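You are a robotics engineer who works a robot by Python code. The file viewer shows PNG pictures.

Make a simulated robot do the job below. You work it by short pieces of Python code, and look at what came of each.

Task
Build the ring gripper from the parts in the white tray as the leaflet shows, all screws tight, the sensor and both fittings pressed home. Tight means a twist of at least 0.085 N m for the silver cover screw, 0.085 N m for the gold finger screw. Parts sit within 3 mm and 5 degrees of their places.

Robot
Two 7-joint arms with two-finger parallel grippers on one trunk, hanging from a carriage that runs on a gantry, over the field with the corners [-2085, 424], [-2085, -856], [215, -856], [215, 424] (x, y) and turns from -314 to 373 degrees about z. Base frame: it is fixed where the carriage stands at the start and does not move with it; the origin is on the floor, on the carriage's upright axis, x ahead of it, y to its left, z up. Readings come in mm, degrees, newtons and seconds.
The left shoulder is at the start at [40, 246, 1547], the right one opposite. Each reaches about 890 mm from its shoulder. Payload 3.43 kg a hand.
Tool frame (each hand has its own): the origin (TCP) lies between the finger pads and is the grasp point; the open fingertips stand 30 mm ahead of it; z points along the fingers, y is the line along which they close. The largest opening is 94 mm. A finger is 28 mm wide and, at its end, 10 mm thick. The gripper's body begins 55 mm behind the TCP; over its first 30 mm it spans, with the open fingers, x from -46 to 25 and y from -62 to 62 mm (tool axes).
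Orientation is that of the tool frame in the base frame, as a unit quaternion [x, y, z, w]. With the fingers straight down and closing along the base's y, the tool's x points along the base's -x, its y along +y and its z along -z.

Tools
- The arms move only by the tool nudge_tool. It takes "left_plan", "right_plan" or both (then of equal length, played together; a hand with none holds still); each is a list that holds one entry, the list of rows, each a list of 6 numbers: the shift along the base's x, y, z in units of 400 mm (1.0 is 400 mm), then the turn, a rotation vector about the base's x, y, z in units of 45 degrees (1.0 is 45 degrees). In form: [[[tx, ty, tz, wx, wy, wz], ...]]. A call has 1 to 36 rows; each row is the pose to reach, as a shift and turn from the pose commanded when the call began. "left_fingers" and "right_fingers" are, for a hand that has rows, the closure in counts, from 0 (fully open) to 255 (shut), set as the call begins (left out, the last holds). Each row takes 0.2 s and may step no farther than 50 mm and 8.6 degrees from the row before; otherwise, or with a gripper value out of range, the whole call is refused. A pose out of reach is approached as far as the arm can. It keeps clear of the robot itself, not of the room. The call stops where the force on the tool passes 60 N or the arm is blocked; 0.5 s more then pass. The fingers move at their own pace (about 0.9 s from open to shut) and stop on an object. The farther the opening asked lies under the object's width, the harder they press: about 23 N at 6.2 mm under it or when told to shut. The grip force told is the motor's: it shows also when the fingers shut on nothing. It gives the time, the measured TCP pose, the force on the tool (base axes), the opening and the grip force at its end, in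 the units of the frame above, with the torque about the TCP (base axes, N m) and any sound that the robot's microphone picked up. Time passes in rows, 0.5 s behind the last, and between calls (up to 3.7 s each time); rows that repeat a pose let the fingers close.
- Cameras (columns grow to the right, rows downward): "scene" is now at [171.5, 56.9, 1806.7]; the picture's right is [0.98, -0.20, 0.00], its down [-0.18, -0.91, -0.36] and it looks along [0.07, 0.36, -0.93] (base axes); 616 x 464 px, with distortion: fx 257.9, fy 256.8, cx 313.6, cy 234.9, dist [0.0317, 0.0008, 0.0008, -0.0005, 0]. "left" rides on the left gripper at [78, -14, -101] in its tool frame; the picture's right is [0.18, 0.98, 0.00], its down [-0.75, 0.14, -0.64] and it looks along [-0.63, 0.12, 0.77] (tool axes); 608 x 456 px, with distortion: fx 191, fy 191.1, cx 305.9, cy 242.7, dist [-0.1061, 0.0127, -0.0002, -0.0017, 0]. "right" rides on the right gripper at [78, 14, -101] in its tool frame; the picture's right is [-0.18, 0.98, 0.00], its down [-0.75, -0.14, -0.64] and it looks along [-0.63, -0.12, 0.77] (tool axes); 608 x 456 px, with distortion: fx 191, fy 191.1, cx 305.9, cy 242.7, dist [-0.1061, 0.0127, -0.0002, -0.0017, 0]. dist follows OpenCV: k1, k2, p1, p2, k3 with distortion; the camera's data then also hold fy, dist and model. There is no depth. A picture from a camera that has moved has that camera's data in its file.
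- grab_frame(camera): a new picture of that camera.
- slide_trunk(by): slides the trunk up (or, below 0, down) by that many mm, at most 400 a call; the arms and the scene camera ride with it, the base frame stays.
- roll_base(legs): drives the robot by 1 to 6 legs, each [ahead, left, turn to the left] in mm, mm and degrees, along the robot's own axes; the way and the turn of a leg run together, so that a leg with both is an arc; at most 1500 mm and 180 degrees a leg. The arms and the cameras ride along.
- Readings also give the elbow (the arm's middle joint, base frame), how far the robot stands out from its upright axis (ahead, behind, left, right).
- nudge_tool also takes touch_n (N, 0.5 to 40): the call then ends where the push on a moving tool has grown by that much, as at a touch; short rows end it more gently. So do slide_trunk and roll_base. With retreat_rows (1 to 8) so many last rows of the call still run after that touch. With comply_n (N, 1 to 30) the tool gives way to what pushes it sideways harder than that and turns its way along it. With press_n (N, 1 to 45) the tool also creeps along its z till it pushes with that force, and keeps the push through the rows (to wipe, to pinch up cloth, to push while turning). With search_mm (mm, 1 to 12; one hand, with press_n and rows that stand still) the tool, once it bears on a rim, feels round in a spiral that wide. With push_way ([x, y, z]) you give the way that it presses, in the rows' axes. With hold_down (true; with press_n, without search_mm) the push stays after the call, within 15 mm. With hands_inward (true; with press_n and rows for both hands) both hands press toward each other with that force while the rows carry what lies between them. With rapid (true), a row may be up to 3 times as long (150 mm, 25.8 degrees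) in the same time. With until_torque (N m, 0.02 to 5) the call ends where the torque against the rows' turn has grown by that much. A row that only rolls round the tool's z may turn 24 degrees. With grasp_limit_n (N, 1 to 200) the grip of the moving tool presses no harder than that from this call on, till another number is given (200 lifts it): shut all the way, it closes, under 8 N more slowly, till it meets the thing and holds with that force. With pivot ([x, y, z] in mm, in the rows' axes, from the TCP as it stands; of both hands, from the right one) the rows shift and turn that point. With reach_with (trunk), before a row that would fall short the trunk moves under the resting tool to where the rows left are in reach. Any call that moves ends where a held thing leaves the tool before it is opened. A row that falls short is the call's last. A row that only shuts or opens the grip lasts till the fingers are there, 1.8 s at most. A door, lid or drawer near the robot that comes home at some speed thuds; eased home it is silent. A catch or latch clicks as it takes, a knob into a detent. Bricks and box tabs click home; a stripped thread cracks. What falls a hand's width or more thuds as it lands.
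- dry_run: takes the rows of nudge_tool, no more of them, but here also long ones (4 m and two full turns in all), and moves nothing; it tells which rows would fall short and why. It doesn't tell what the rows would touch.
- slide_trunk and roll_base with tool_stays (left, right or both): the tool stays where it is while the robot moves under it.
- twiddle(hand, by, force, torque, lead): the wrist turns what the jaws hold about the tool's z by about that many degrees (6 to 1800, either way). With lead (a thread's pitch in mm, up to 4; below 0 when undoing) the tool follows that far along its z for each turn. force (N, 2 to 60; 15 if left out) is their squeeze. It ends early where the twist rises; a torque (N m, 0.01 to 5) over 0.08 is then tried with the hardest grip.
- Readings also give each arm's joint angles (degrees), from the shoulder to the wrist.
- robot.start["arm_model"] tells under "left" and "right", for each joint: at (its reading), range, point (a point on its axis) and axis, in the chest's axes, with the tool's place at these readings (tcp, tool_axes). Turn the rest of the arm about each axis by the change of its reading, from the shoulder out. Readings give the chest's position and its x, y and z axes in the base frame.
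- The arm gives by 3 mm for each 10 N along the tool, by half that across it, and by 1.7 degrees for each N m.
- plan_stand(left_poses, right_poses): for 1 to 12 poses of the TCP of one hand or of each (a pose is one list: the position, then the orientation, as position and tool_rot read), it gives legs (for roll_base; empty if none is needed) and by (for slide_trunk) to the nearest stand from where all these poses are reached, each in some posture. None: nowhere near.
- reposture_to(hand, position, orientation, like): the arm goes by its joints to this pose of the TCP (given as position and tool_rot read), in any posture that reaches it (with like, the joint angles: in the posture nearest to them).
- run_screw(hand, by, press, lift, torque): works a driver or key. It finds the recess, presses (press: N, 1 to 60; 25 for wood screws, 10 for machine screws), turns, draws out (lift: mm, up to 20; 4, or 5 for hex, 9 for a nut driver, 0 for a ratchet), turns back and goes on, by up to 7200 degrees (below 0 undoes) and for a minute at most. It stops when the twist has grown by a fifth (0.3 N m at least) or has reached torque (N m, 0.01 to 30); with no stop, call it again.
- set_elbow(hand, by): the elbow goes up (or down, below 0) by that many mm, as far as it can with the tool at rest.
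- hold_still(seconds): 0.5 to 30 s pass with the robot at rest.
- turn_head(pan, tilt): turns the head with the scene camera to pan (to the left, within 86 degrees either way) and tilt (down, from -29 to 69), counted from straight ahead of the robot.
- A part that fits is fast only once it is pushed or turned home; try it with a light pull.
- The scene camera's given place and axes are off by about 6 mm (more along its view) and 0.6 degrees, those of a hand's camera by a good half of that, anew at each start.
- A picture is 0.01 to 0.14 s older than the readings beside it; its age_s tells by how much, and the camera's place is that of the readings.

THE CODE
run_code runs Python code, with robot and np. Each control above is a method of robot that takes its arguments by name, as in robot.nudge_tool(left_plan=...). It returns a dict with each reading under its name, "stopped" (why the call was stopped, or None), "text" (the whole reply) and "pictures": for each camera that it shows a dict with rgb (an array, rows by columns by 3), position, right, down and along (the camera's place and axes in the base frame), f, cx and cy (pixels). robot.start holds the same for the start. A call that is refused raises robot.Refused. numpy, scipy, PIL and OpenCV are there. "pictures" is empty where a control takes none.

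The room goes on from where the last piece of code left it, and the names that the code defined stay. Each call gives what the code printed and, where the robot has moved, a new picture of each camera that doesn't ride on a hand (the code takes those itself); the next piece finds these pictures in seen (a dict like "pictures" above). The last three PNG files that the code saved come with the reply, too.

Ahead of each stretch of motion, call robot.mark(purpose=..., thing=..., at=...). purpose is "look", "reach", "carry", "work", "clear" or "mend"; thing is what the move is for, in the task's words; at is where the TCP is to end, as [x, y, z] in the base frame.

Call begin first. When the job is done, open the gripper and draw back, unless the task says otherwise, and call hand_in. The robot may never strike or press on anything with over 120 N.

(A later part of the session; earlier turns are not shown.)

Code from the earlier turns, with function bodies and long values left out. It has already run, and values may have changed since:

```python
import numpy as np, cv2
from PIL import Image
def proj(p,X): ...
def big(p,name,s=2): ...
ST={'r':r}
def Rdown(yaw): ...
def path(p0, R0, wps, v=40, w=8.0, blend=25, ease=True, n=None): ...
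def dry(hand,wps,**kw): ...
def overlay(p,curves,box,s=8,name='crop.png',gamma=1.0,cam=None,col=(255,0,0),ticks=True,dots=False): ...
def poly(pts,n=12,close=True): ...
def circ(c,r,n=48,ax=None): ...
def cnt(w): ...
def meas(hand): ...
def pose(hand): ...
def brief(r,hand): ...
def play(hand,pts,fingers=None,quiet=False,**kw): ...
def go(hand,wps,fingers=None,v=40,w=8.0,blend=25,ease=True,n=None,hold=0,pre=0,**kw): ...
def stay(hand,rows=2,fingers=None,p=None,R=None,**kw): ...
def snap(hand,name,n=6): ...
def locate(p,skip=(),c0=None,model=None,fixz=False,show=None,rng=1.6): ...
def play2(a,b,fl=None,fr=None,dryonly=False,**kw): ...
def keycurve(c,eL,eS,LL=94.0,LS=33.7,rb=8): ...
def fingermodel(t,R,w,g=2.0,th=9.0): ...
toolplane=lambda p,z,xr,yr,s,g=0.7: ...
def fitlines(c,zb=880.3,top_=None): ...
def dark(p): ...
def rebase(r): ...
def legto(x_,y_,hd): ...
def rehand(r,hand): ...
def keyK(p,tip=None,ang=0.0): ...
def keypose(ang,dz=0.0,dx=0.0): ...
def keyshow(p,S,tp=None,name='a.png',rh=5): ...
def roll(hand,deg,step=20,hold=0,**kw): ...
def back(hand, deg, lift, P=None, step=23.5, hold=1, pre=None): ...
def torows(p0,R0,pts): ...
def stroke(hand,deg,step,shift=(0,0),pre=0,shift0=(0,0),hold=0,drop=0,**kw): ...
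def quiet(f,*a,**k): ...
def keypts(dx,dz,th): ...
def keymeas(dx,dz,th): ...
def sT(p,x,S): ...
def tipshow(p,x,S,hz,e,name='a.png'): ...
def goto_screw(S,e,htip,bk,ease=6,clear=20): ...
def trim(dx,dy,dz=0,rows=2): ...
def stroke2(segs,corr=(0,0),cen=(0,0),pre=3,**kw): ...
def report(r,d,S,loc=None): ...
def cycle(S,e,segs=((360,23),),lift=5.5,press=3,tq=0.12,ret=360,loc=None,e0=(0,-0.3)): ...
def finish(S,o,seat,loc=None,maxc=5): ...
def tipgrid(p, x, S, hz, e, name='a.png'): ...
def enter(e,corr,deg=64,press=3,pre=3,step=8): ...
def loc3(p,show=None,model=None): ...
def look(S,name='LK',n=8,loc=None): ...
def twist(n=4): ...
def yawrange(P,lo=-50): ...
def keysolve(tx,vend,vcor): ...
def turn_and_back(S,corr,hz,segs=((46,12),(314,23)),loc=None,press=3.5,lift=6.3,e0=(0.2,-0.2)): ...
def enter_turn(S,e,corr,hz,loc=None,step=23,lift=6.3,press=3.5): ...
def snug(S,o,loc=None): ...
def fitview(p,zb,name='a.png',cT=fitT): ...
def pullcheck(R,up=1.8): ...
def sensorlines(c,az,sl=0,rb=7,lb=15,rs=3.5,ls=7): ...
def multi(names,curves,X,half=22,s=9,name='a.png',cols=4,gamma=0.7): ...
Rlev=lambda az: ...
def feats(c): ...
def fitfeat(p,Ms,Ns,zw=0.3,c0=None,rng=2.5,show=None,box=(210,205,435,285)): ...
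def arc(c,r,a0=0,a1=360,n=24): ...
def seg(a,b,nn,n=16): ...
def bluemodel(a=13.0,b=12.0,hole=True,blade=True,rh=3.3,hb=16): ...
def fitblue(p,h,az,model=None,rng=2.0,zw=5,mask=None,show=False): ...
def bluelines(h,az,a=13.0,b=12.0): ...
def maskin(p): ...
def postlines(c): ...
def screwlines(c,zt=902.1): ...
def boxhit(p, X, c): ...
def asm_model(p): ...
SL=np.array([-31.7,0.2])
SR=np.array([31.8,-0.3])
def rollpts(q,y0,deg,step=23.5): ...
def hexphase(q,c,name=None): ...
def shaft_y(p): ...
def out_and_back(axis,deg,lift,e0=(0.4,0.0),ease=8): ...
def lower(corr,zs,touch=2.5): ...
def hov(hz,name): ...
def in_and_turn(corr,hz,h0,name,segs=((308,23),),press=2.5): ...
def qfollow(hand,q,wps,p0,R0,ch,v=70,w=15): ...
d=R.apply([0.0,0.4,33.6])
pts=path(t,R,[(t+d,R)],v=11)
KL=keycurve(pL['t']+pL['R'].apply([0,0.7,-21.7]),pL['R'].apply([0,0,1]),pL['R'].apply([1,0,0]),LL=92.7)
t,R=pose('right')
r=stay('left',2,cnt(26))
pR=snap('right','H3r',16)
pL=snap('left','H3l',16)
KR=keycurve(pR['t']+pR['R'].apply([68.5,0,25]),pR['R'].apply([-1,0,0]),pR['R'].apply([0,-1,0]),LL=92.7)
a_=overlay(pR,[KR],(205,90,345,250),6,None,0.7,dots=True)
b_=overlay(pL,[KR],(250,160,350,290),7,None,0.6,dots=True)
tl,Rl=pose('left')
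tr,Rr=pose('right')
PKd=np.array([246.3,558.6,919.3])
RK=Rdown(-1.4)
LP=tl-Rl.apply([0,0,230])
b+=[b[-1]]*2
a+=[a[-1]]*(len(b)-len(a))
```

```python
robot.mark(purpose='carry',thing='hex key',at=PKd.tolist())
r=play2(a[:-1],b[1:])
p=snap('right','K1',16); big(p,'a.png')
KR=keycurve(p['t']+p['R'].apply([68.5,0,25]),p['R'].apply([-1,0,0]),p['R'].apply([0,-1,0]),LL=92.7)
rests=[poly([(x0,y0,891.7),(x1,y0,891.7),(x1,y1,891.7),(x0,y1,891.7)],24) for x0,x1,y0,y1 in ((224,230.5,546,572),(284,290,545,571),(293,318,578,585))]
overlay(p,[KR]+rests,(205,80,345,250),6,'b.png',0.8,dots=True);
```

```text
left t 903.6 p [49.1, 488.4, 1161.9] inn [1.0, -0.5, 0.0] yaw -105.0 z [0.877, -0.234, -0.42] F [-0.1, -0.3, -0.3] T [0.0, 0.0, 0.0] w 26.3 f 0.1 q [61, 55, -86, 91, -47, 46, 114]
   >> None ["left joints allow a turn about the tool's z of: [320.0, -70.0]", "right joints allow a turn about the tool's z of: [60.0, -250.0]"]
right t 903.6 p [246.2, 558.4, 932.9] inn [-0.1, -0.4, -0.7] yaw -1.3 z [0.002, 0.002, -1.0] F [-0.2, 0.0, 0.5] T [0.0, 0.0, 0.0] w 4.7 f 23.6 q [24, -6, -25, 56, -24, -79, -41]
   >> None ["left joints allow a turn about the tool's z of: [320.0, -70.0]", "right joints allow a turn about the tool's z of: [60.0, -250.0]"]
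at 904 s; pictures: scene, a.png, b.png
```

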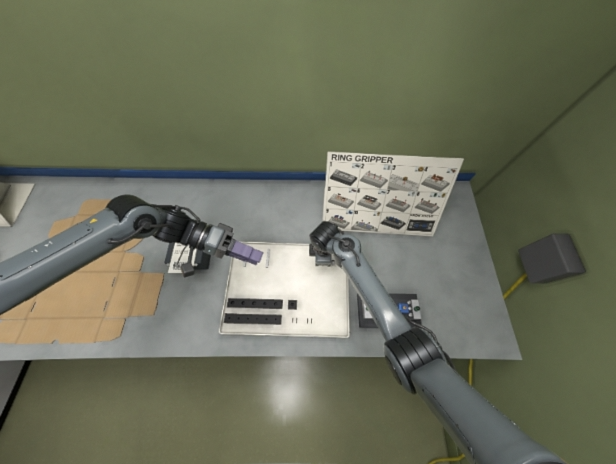

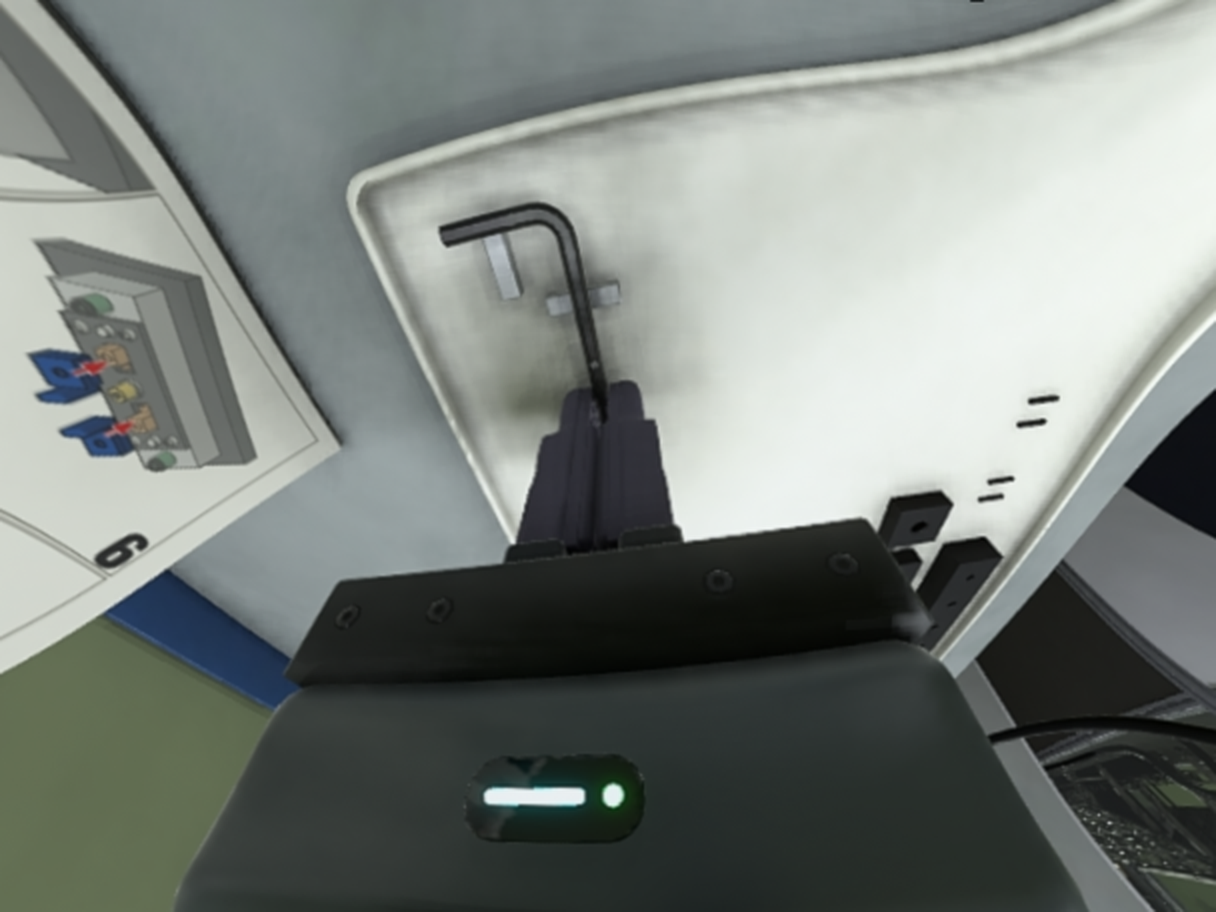

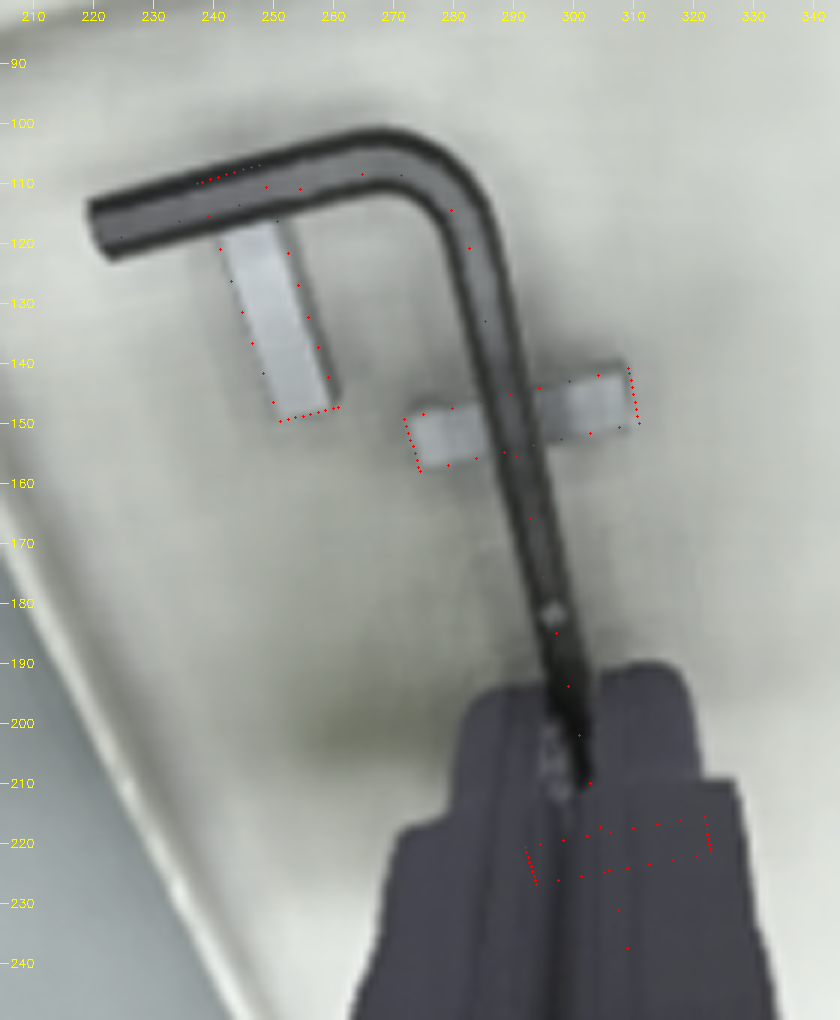

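```python
t,R=pose('right')
r=play('right',[(t+[0.1,0,-z],RK) for z in (4,8,11,12.5,13.7,14.7,15.7,16.7)],touch_n=1.8)
p=snap('right','K2',12)
KR=keycurve(p['t']+p['R'].apply([69.2,0,25]),p['R'].apply([-1,0,0]),p['R'].apply([0,-1,0]),LL=92.7)
overlay(p,[KR]+rests,(205,80,345,250),6,'b.png',0.8,dots=True); print(meas('right')[0])
```

```text
right t 905.5 p [246.3, 558.4, 920.4] inn [0.1, 0.0, 0.0] yaw -1.3 z [0.001, -0.002, -1.0] F [0.2, 0.5, 0.5] T [-0.05, 0.01, -0.02] w 4.7 f 23.4 q [25, -6, -26, 52, -23, -76, -41]
   >> stopped in row 7 (right hand): the force on the tool changed by as much as was asked; the commanded pose now lies on the row's line, as far along as the tool got ["right joints allow a turn about the tool's z of: [60.0, -250.0]", "stopped in row 7 (right hand): the force on the tool changed by as much as was asked; the commanded pose now lies on the row's line, as far along as the tool got"]
[246.35 558.39 920.44]
at 906 s; pictures: scene, b.png
```

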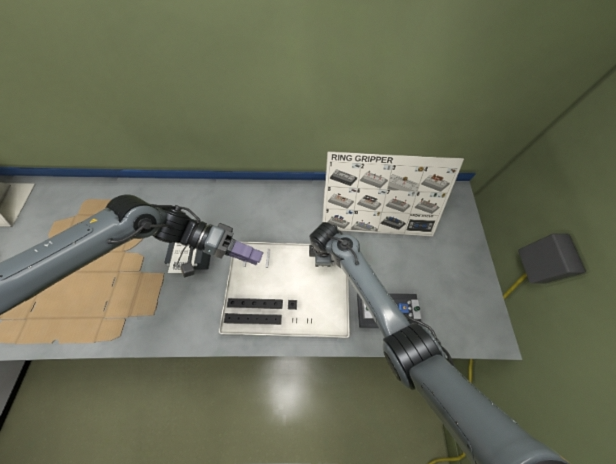

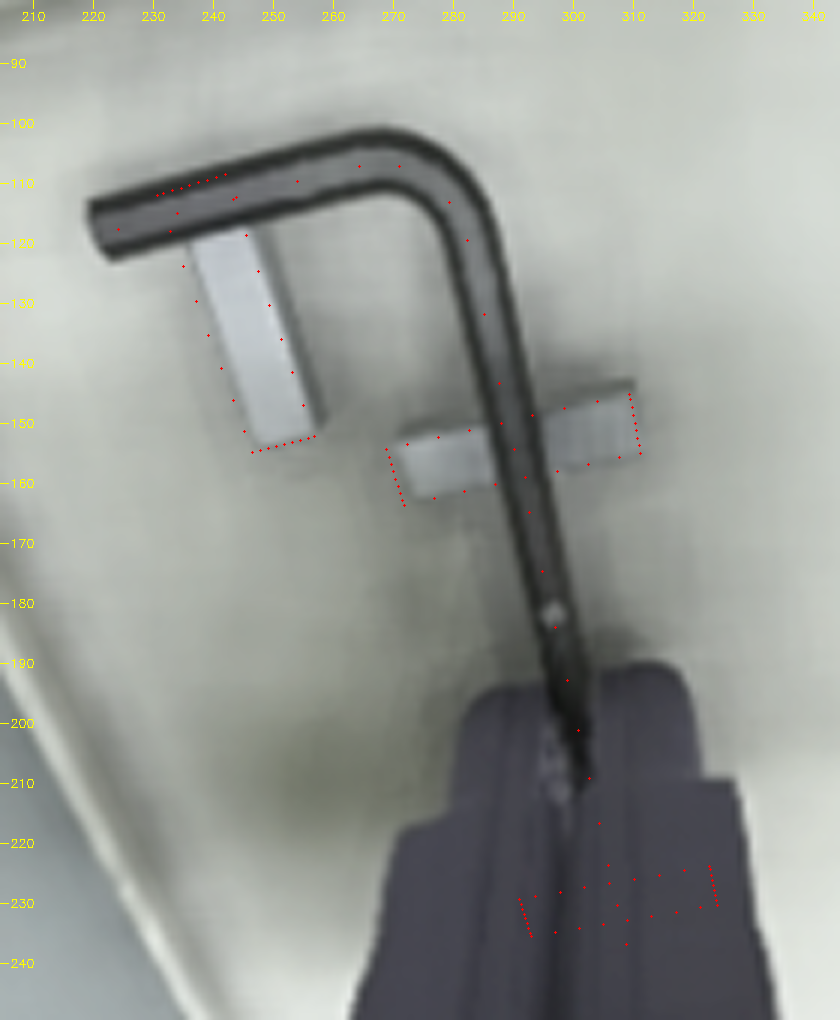

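```python
t,R=pose('right'); PE=np.array([420,450,1110.])
robot.mark(purpose='clear',thing='hex key',at=PE.tolist())
r=play('right',[(t,RK)]*2,cnt(22),quiet=True); print(r['right_grip_width'],r['right_wrist_force'])
p=snap('right','K3',12); overlay(p,rests,(205,80,345,250),6,'c.png',0.8,dots=True)
wps=[(t+[0,0,70],RK),(PE,RK)]; dry('right',wps)
r=go('right',wps,blend=25,hold=1)
p=snap('right','F2',24); big(p,'a.png')
x=locate(p,model=asm_model(p),rng=3.0)
X=asm_model(p)[0]+x[:3]; uv=proj(p,X); lo=np.maximum(uv.min(0)-10,0);hi=np.minimum(uv.max(0)+10,[608,300])
overlay(p,[],(*lo,*hi),max(2,int(1100/max(hi-lo))),'b.png',0.7);
```

```text
21.8 [0.0, -0.5, -0.4]
10 rows: every row is in reach
right t 908.5 p [419.7, 450.3, 1109.6] inn [-0.9, 0.8, -0.9] yaw -1.4 z [-0.0, -0.0, -1.0] F [-0.2, -0.2, -0.3] T [0.0, -0.03, -0.03] w 21.8 f 0.1 q [-2, -5, -1, 117, -12, -115, -78]
   >> None ["right joints allow a turn about the tool's z of: [30.0, -90.0]"]
housing [464.68 387.6  933.12  -2.54] n 283 med 0.16
at 909 s; pictures: scene, c.png, a.png, b.png
```

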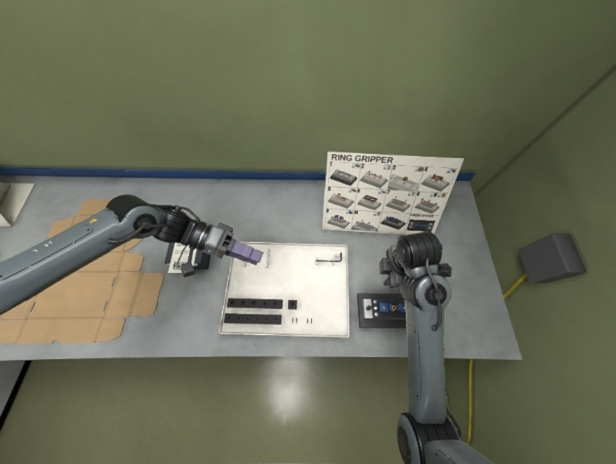

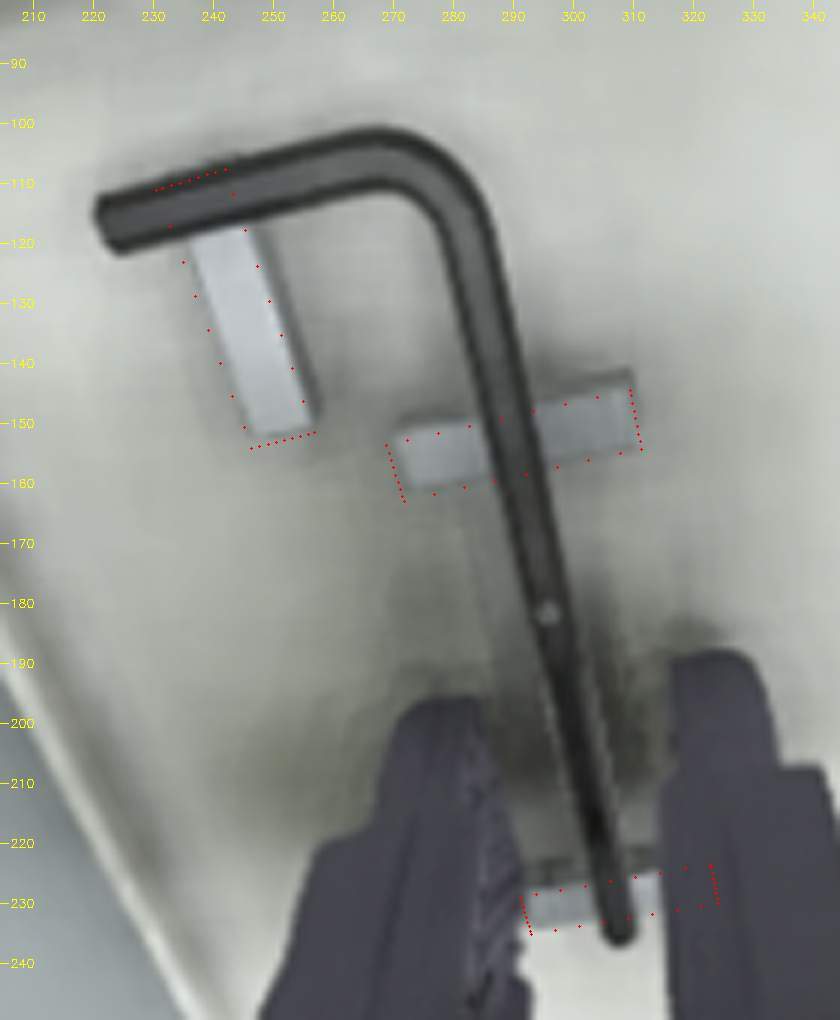

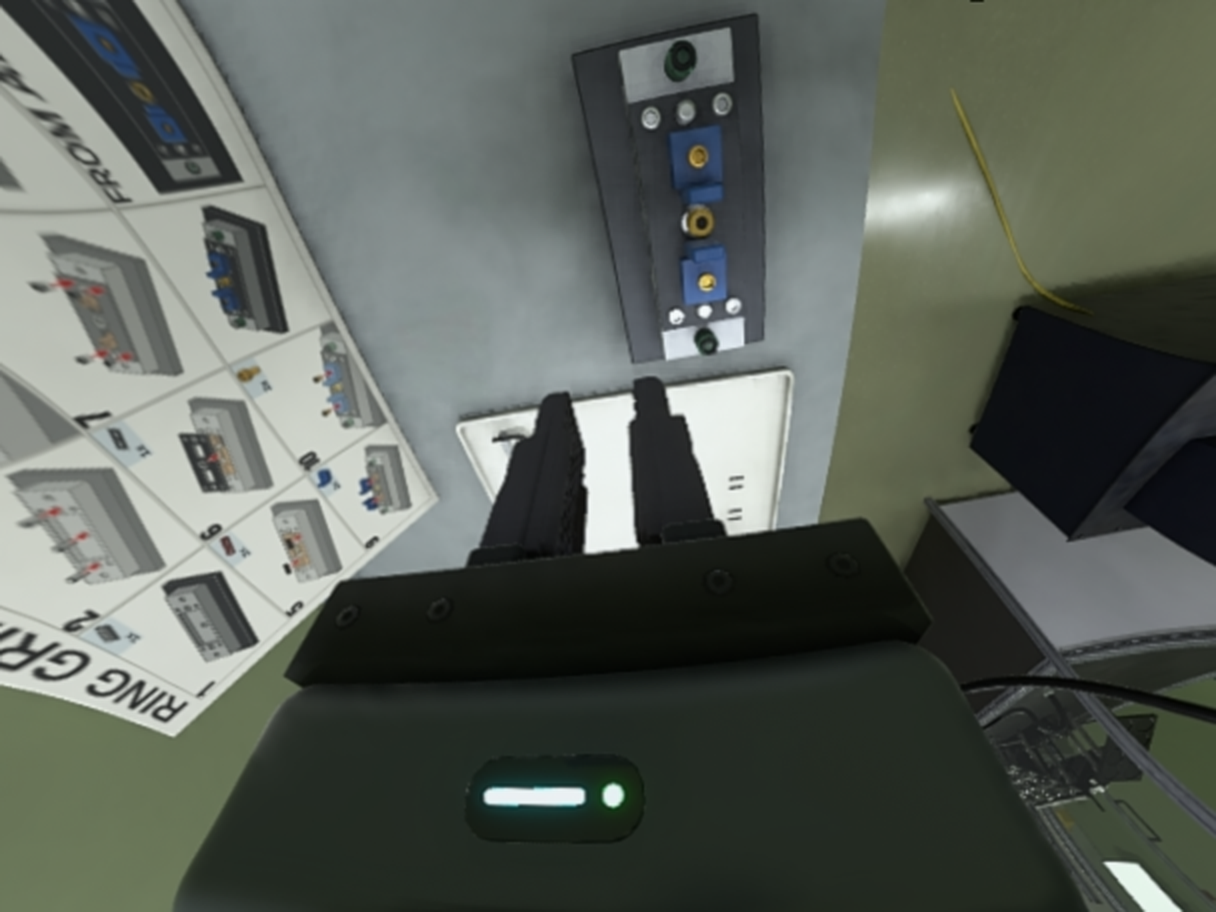

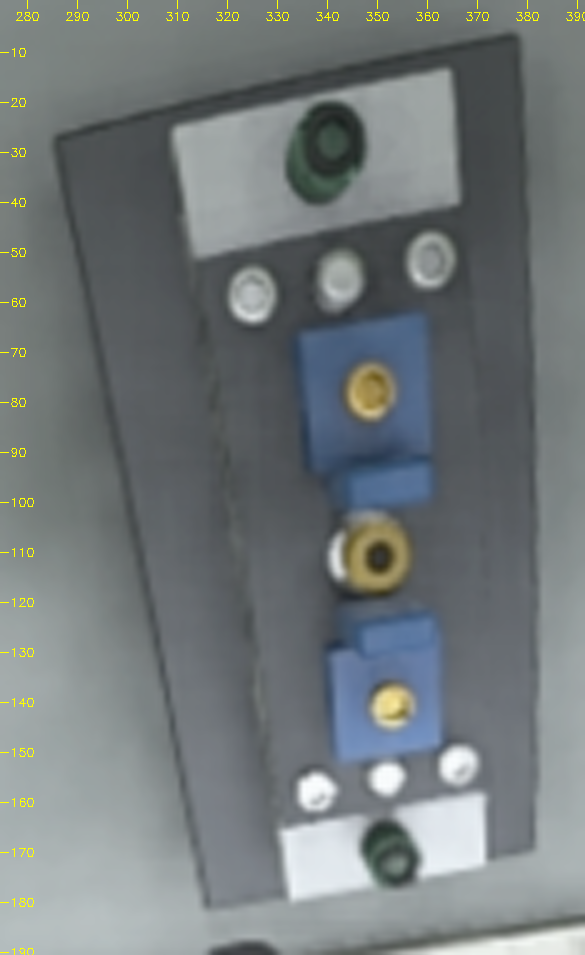

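```python
p=snap('right','F3',24); x=locate(p,model=asm_model(p),rng=3.0); c=x[:3]
for nm,S_,az in (('left finger',SL,0),('right finger',SR,180)):
    xb=quiet(fitblue,p,c+[*S_,23.4],az,bluemodel(13,13,hole=False,blade=False)); print(nm,(xb[:3]-c).round(1),'angle %.1f'%xb[3])
L=[circ(c+[*S_,29.3],5) for S_ in (SL,SR)]+[circ(c+[0,0,25],7)]+[circ(c+[76*s,0,18],6.1) for s in (1,-1)]+[circ(c+[54.2*s,18.5*u,12],5) for s in (1,-1) for u in (1,-1)]
a_=overlay(p,L,(300,10,380,185),6,None,0.7,ticks=False,dots=True); b_=overlay(p,[],(300,10,380,185),6,None,0.7,ticks=False)
Image.fromarray(np.hstack([a_,b_])).save('a.png')
sc=robot.grab_frame(camera='scene')['pictures']['scene']
Image.fromarray(sc['rgb'][140:365,150:530]).resize((1140,675),Image.LANCZOS).save('b.png')
brief(ST['r'],'left'); brief(ST['r'],'right')
```

```text
housing [464.68 387.61 933.13  -2.55] n 283 med 0.17
left finger [-31.6   0.8  23.4] angle -2.0
right finger [31.1 -0.9 23.4] angle 178.4
left t 908.5 p [49.1, 488.4, 1161.9] inn [1.0, -0.5, 0.0] yaw -105.0 z [0.877, -0.234, -0.42] F [-0.3, 0.2, 0.0] T [0.02, -0.03, 0.01] w 26.3 f 0.1 q [61, 55, -86, 91, -47, 46, 114]
   >> None ["right joints allow a turn about the tool's z of: [30.0, -90.0]"]
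right t 908.5 p [419.7, 450.3, 1109.6] inn [-0.9, 0.8, -0.9] yaw -1.4 z [-0.0, -0.0, -1.0] F [-0.2, -0.2, -0.3] T [0.0, -0.03, -0.03] w 21.8 f 0.1 q [-2, -5, -1, 117, -12, -115, -78]
   >> None ["right joints allow a turn about the tool's z of: [30.0, -90.0]"]
at 909 s; pictures: a.png, b.png
```

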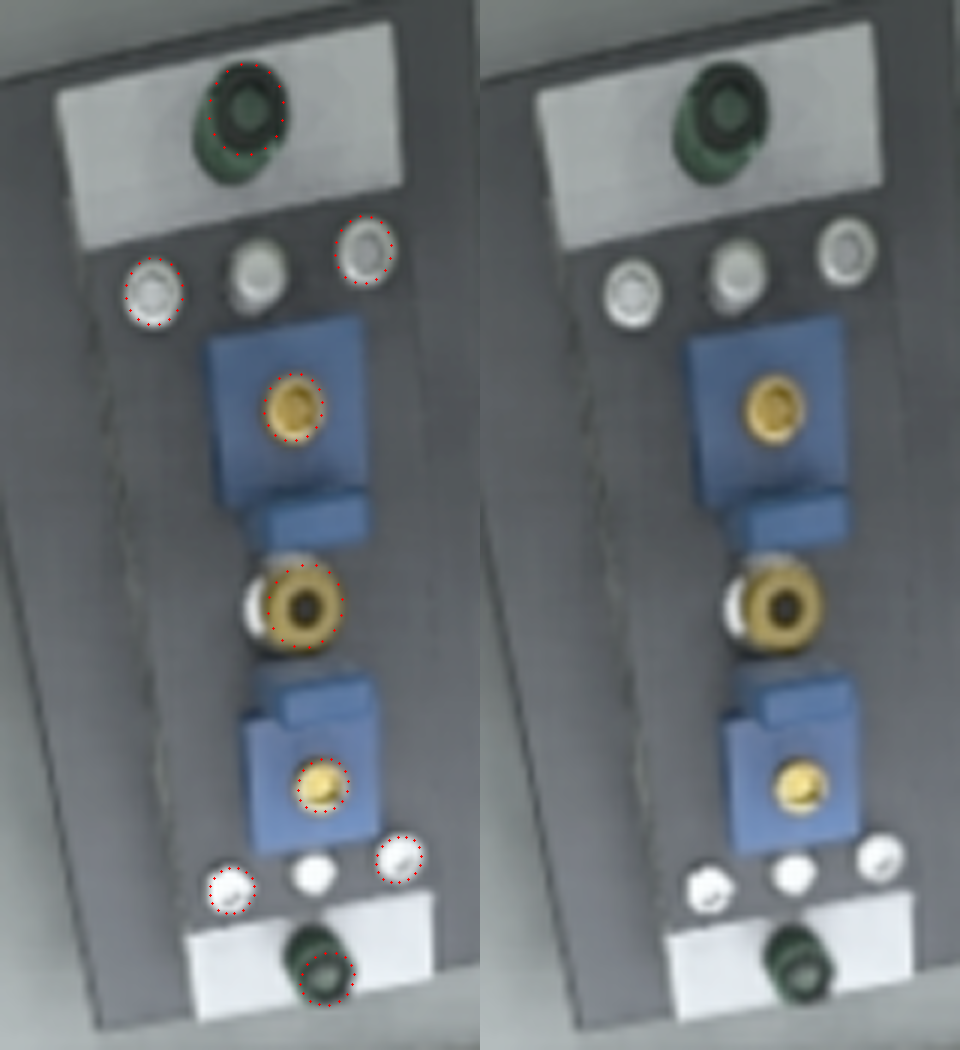

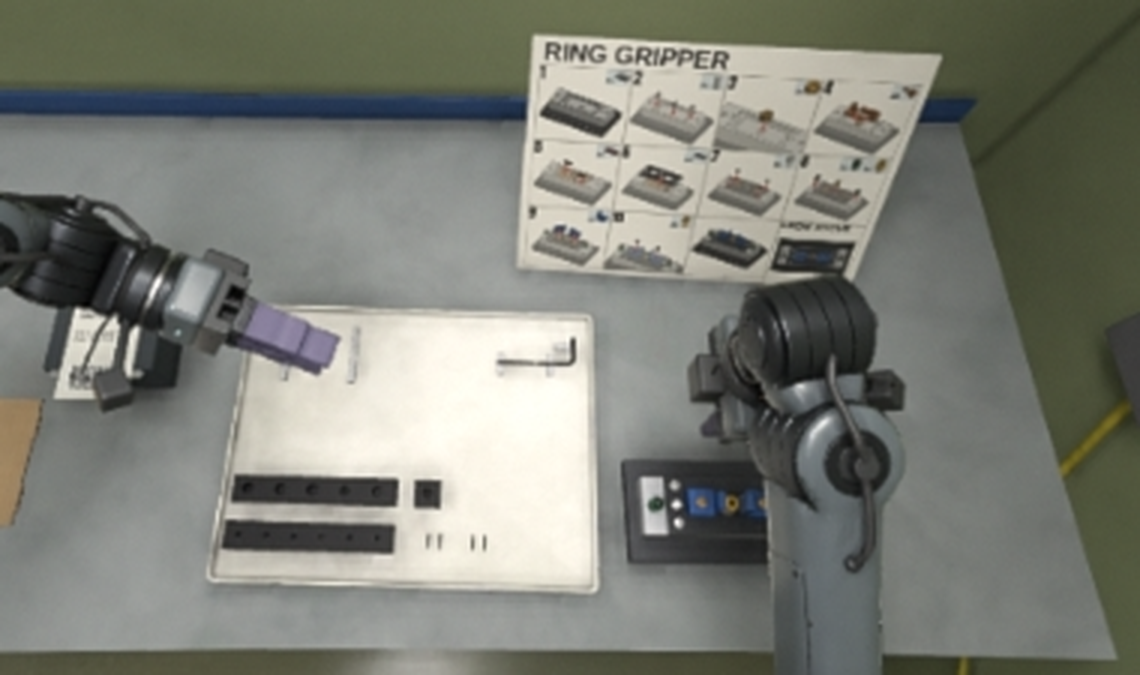

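Request:
hand_in()

```text
Handed in.
```

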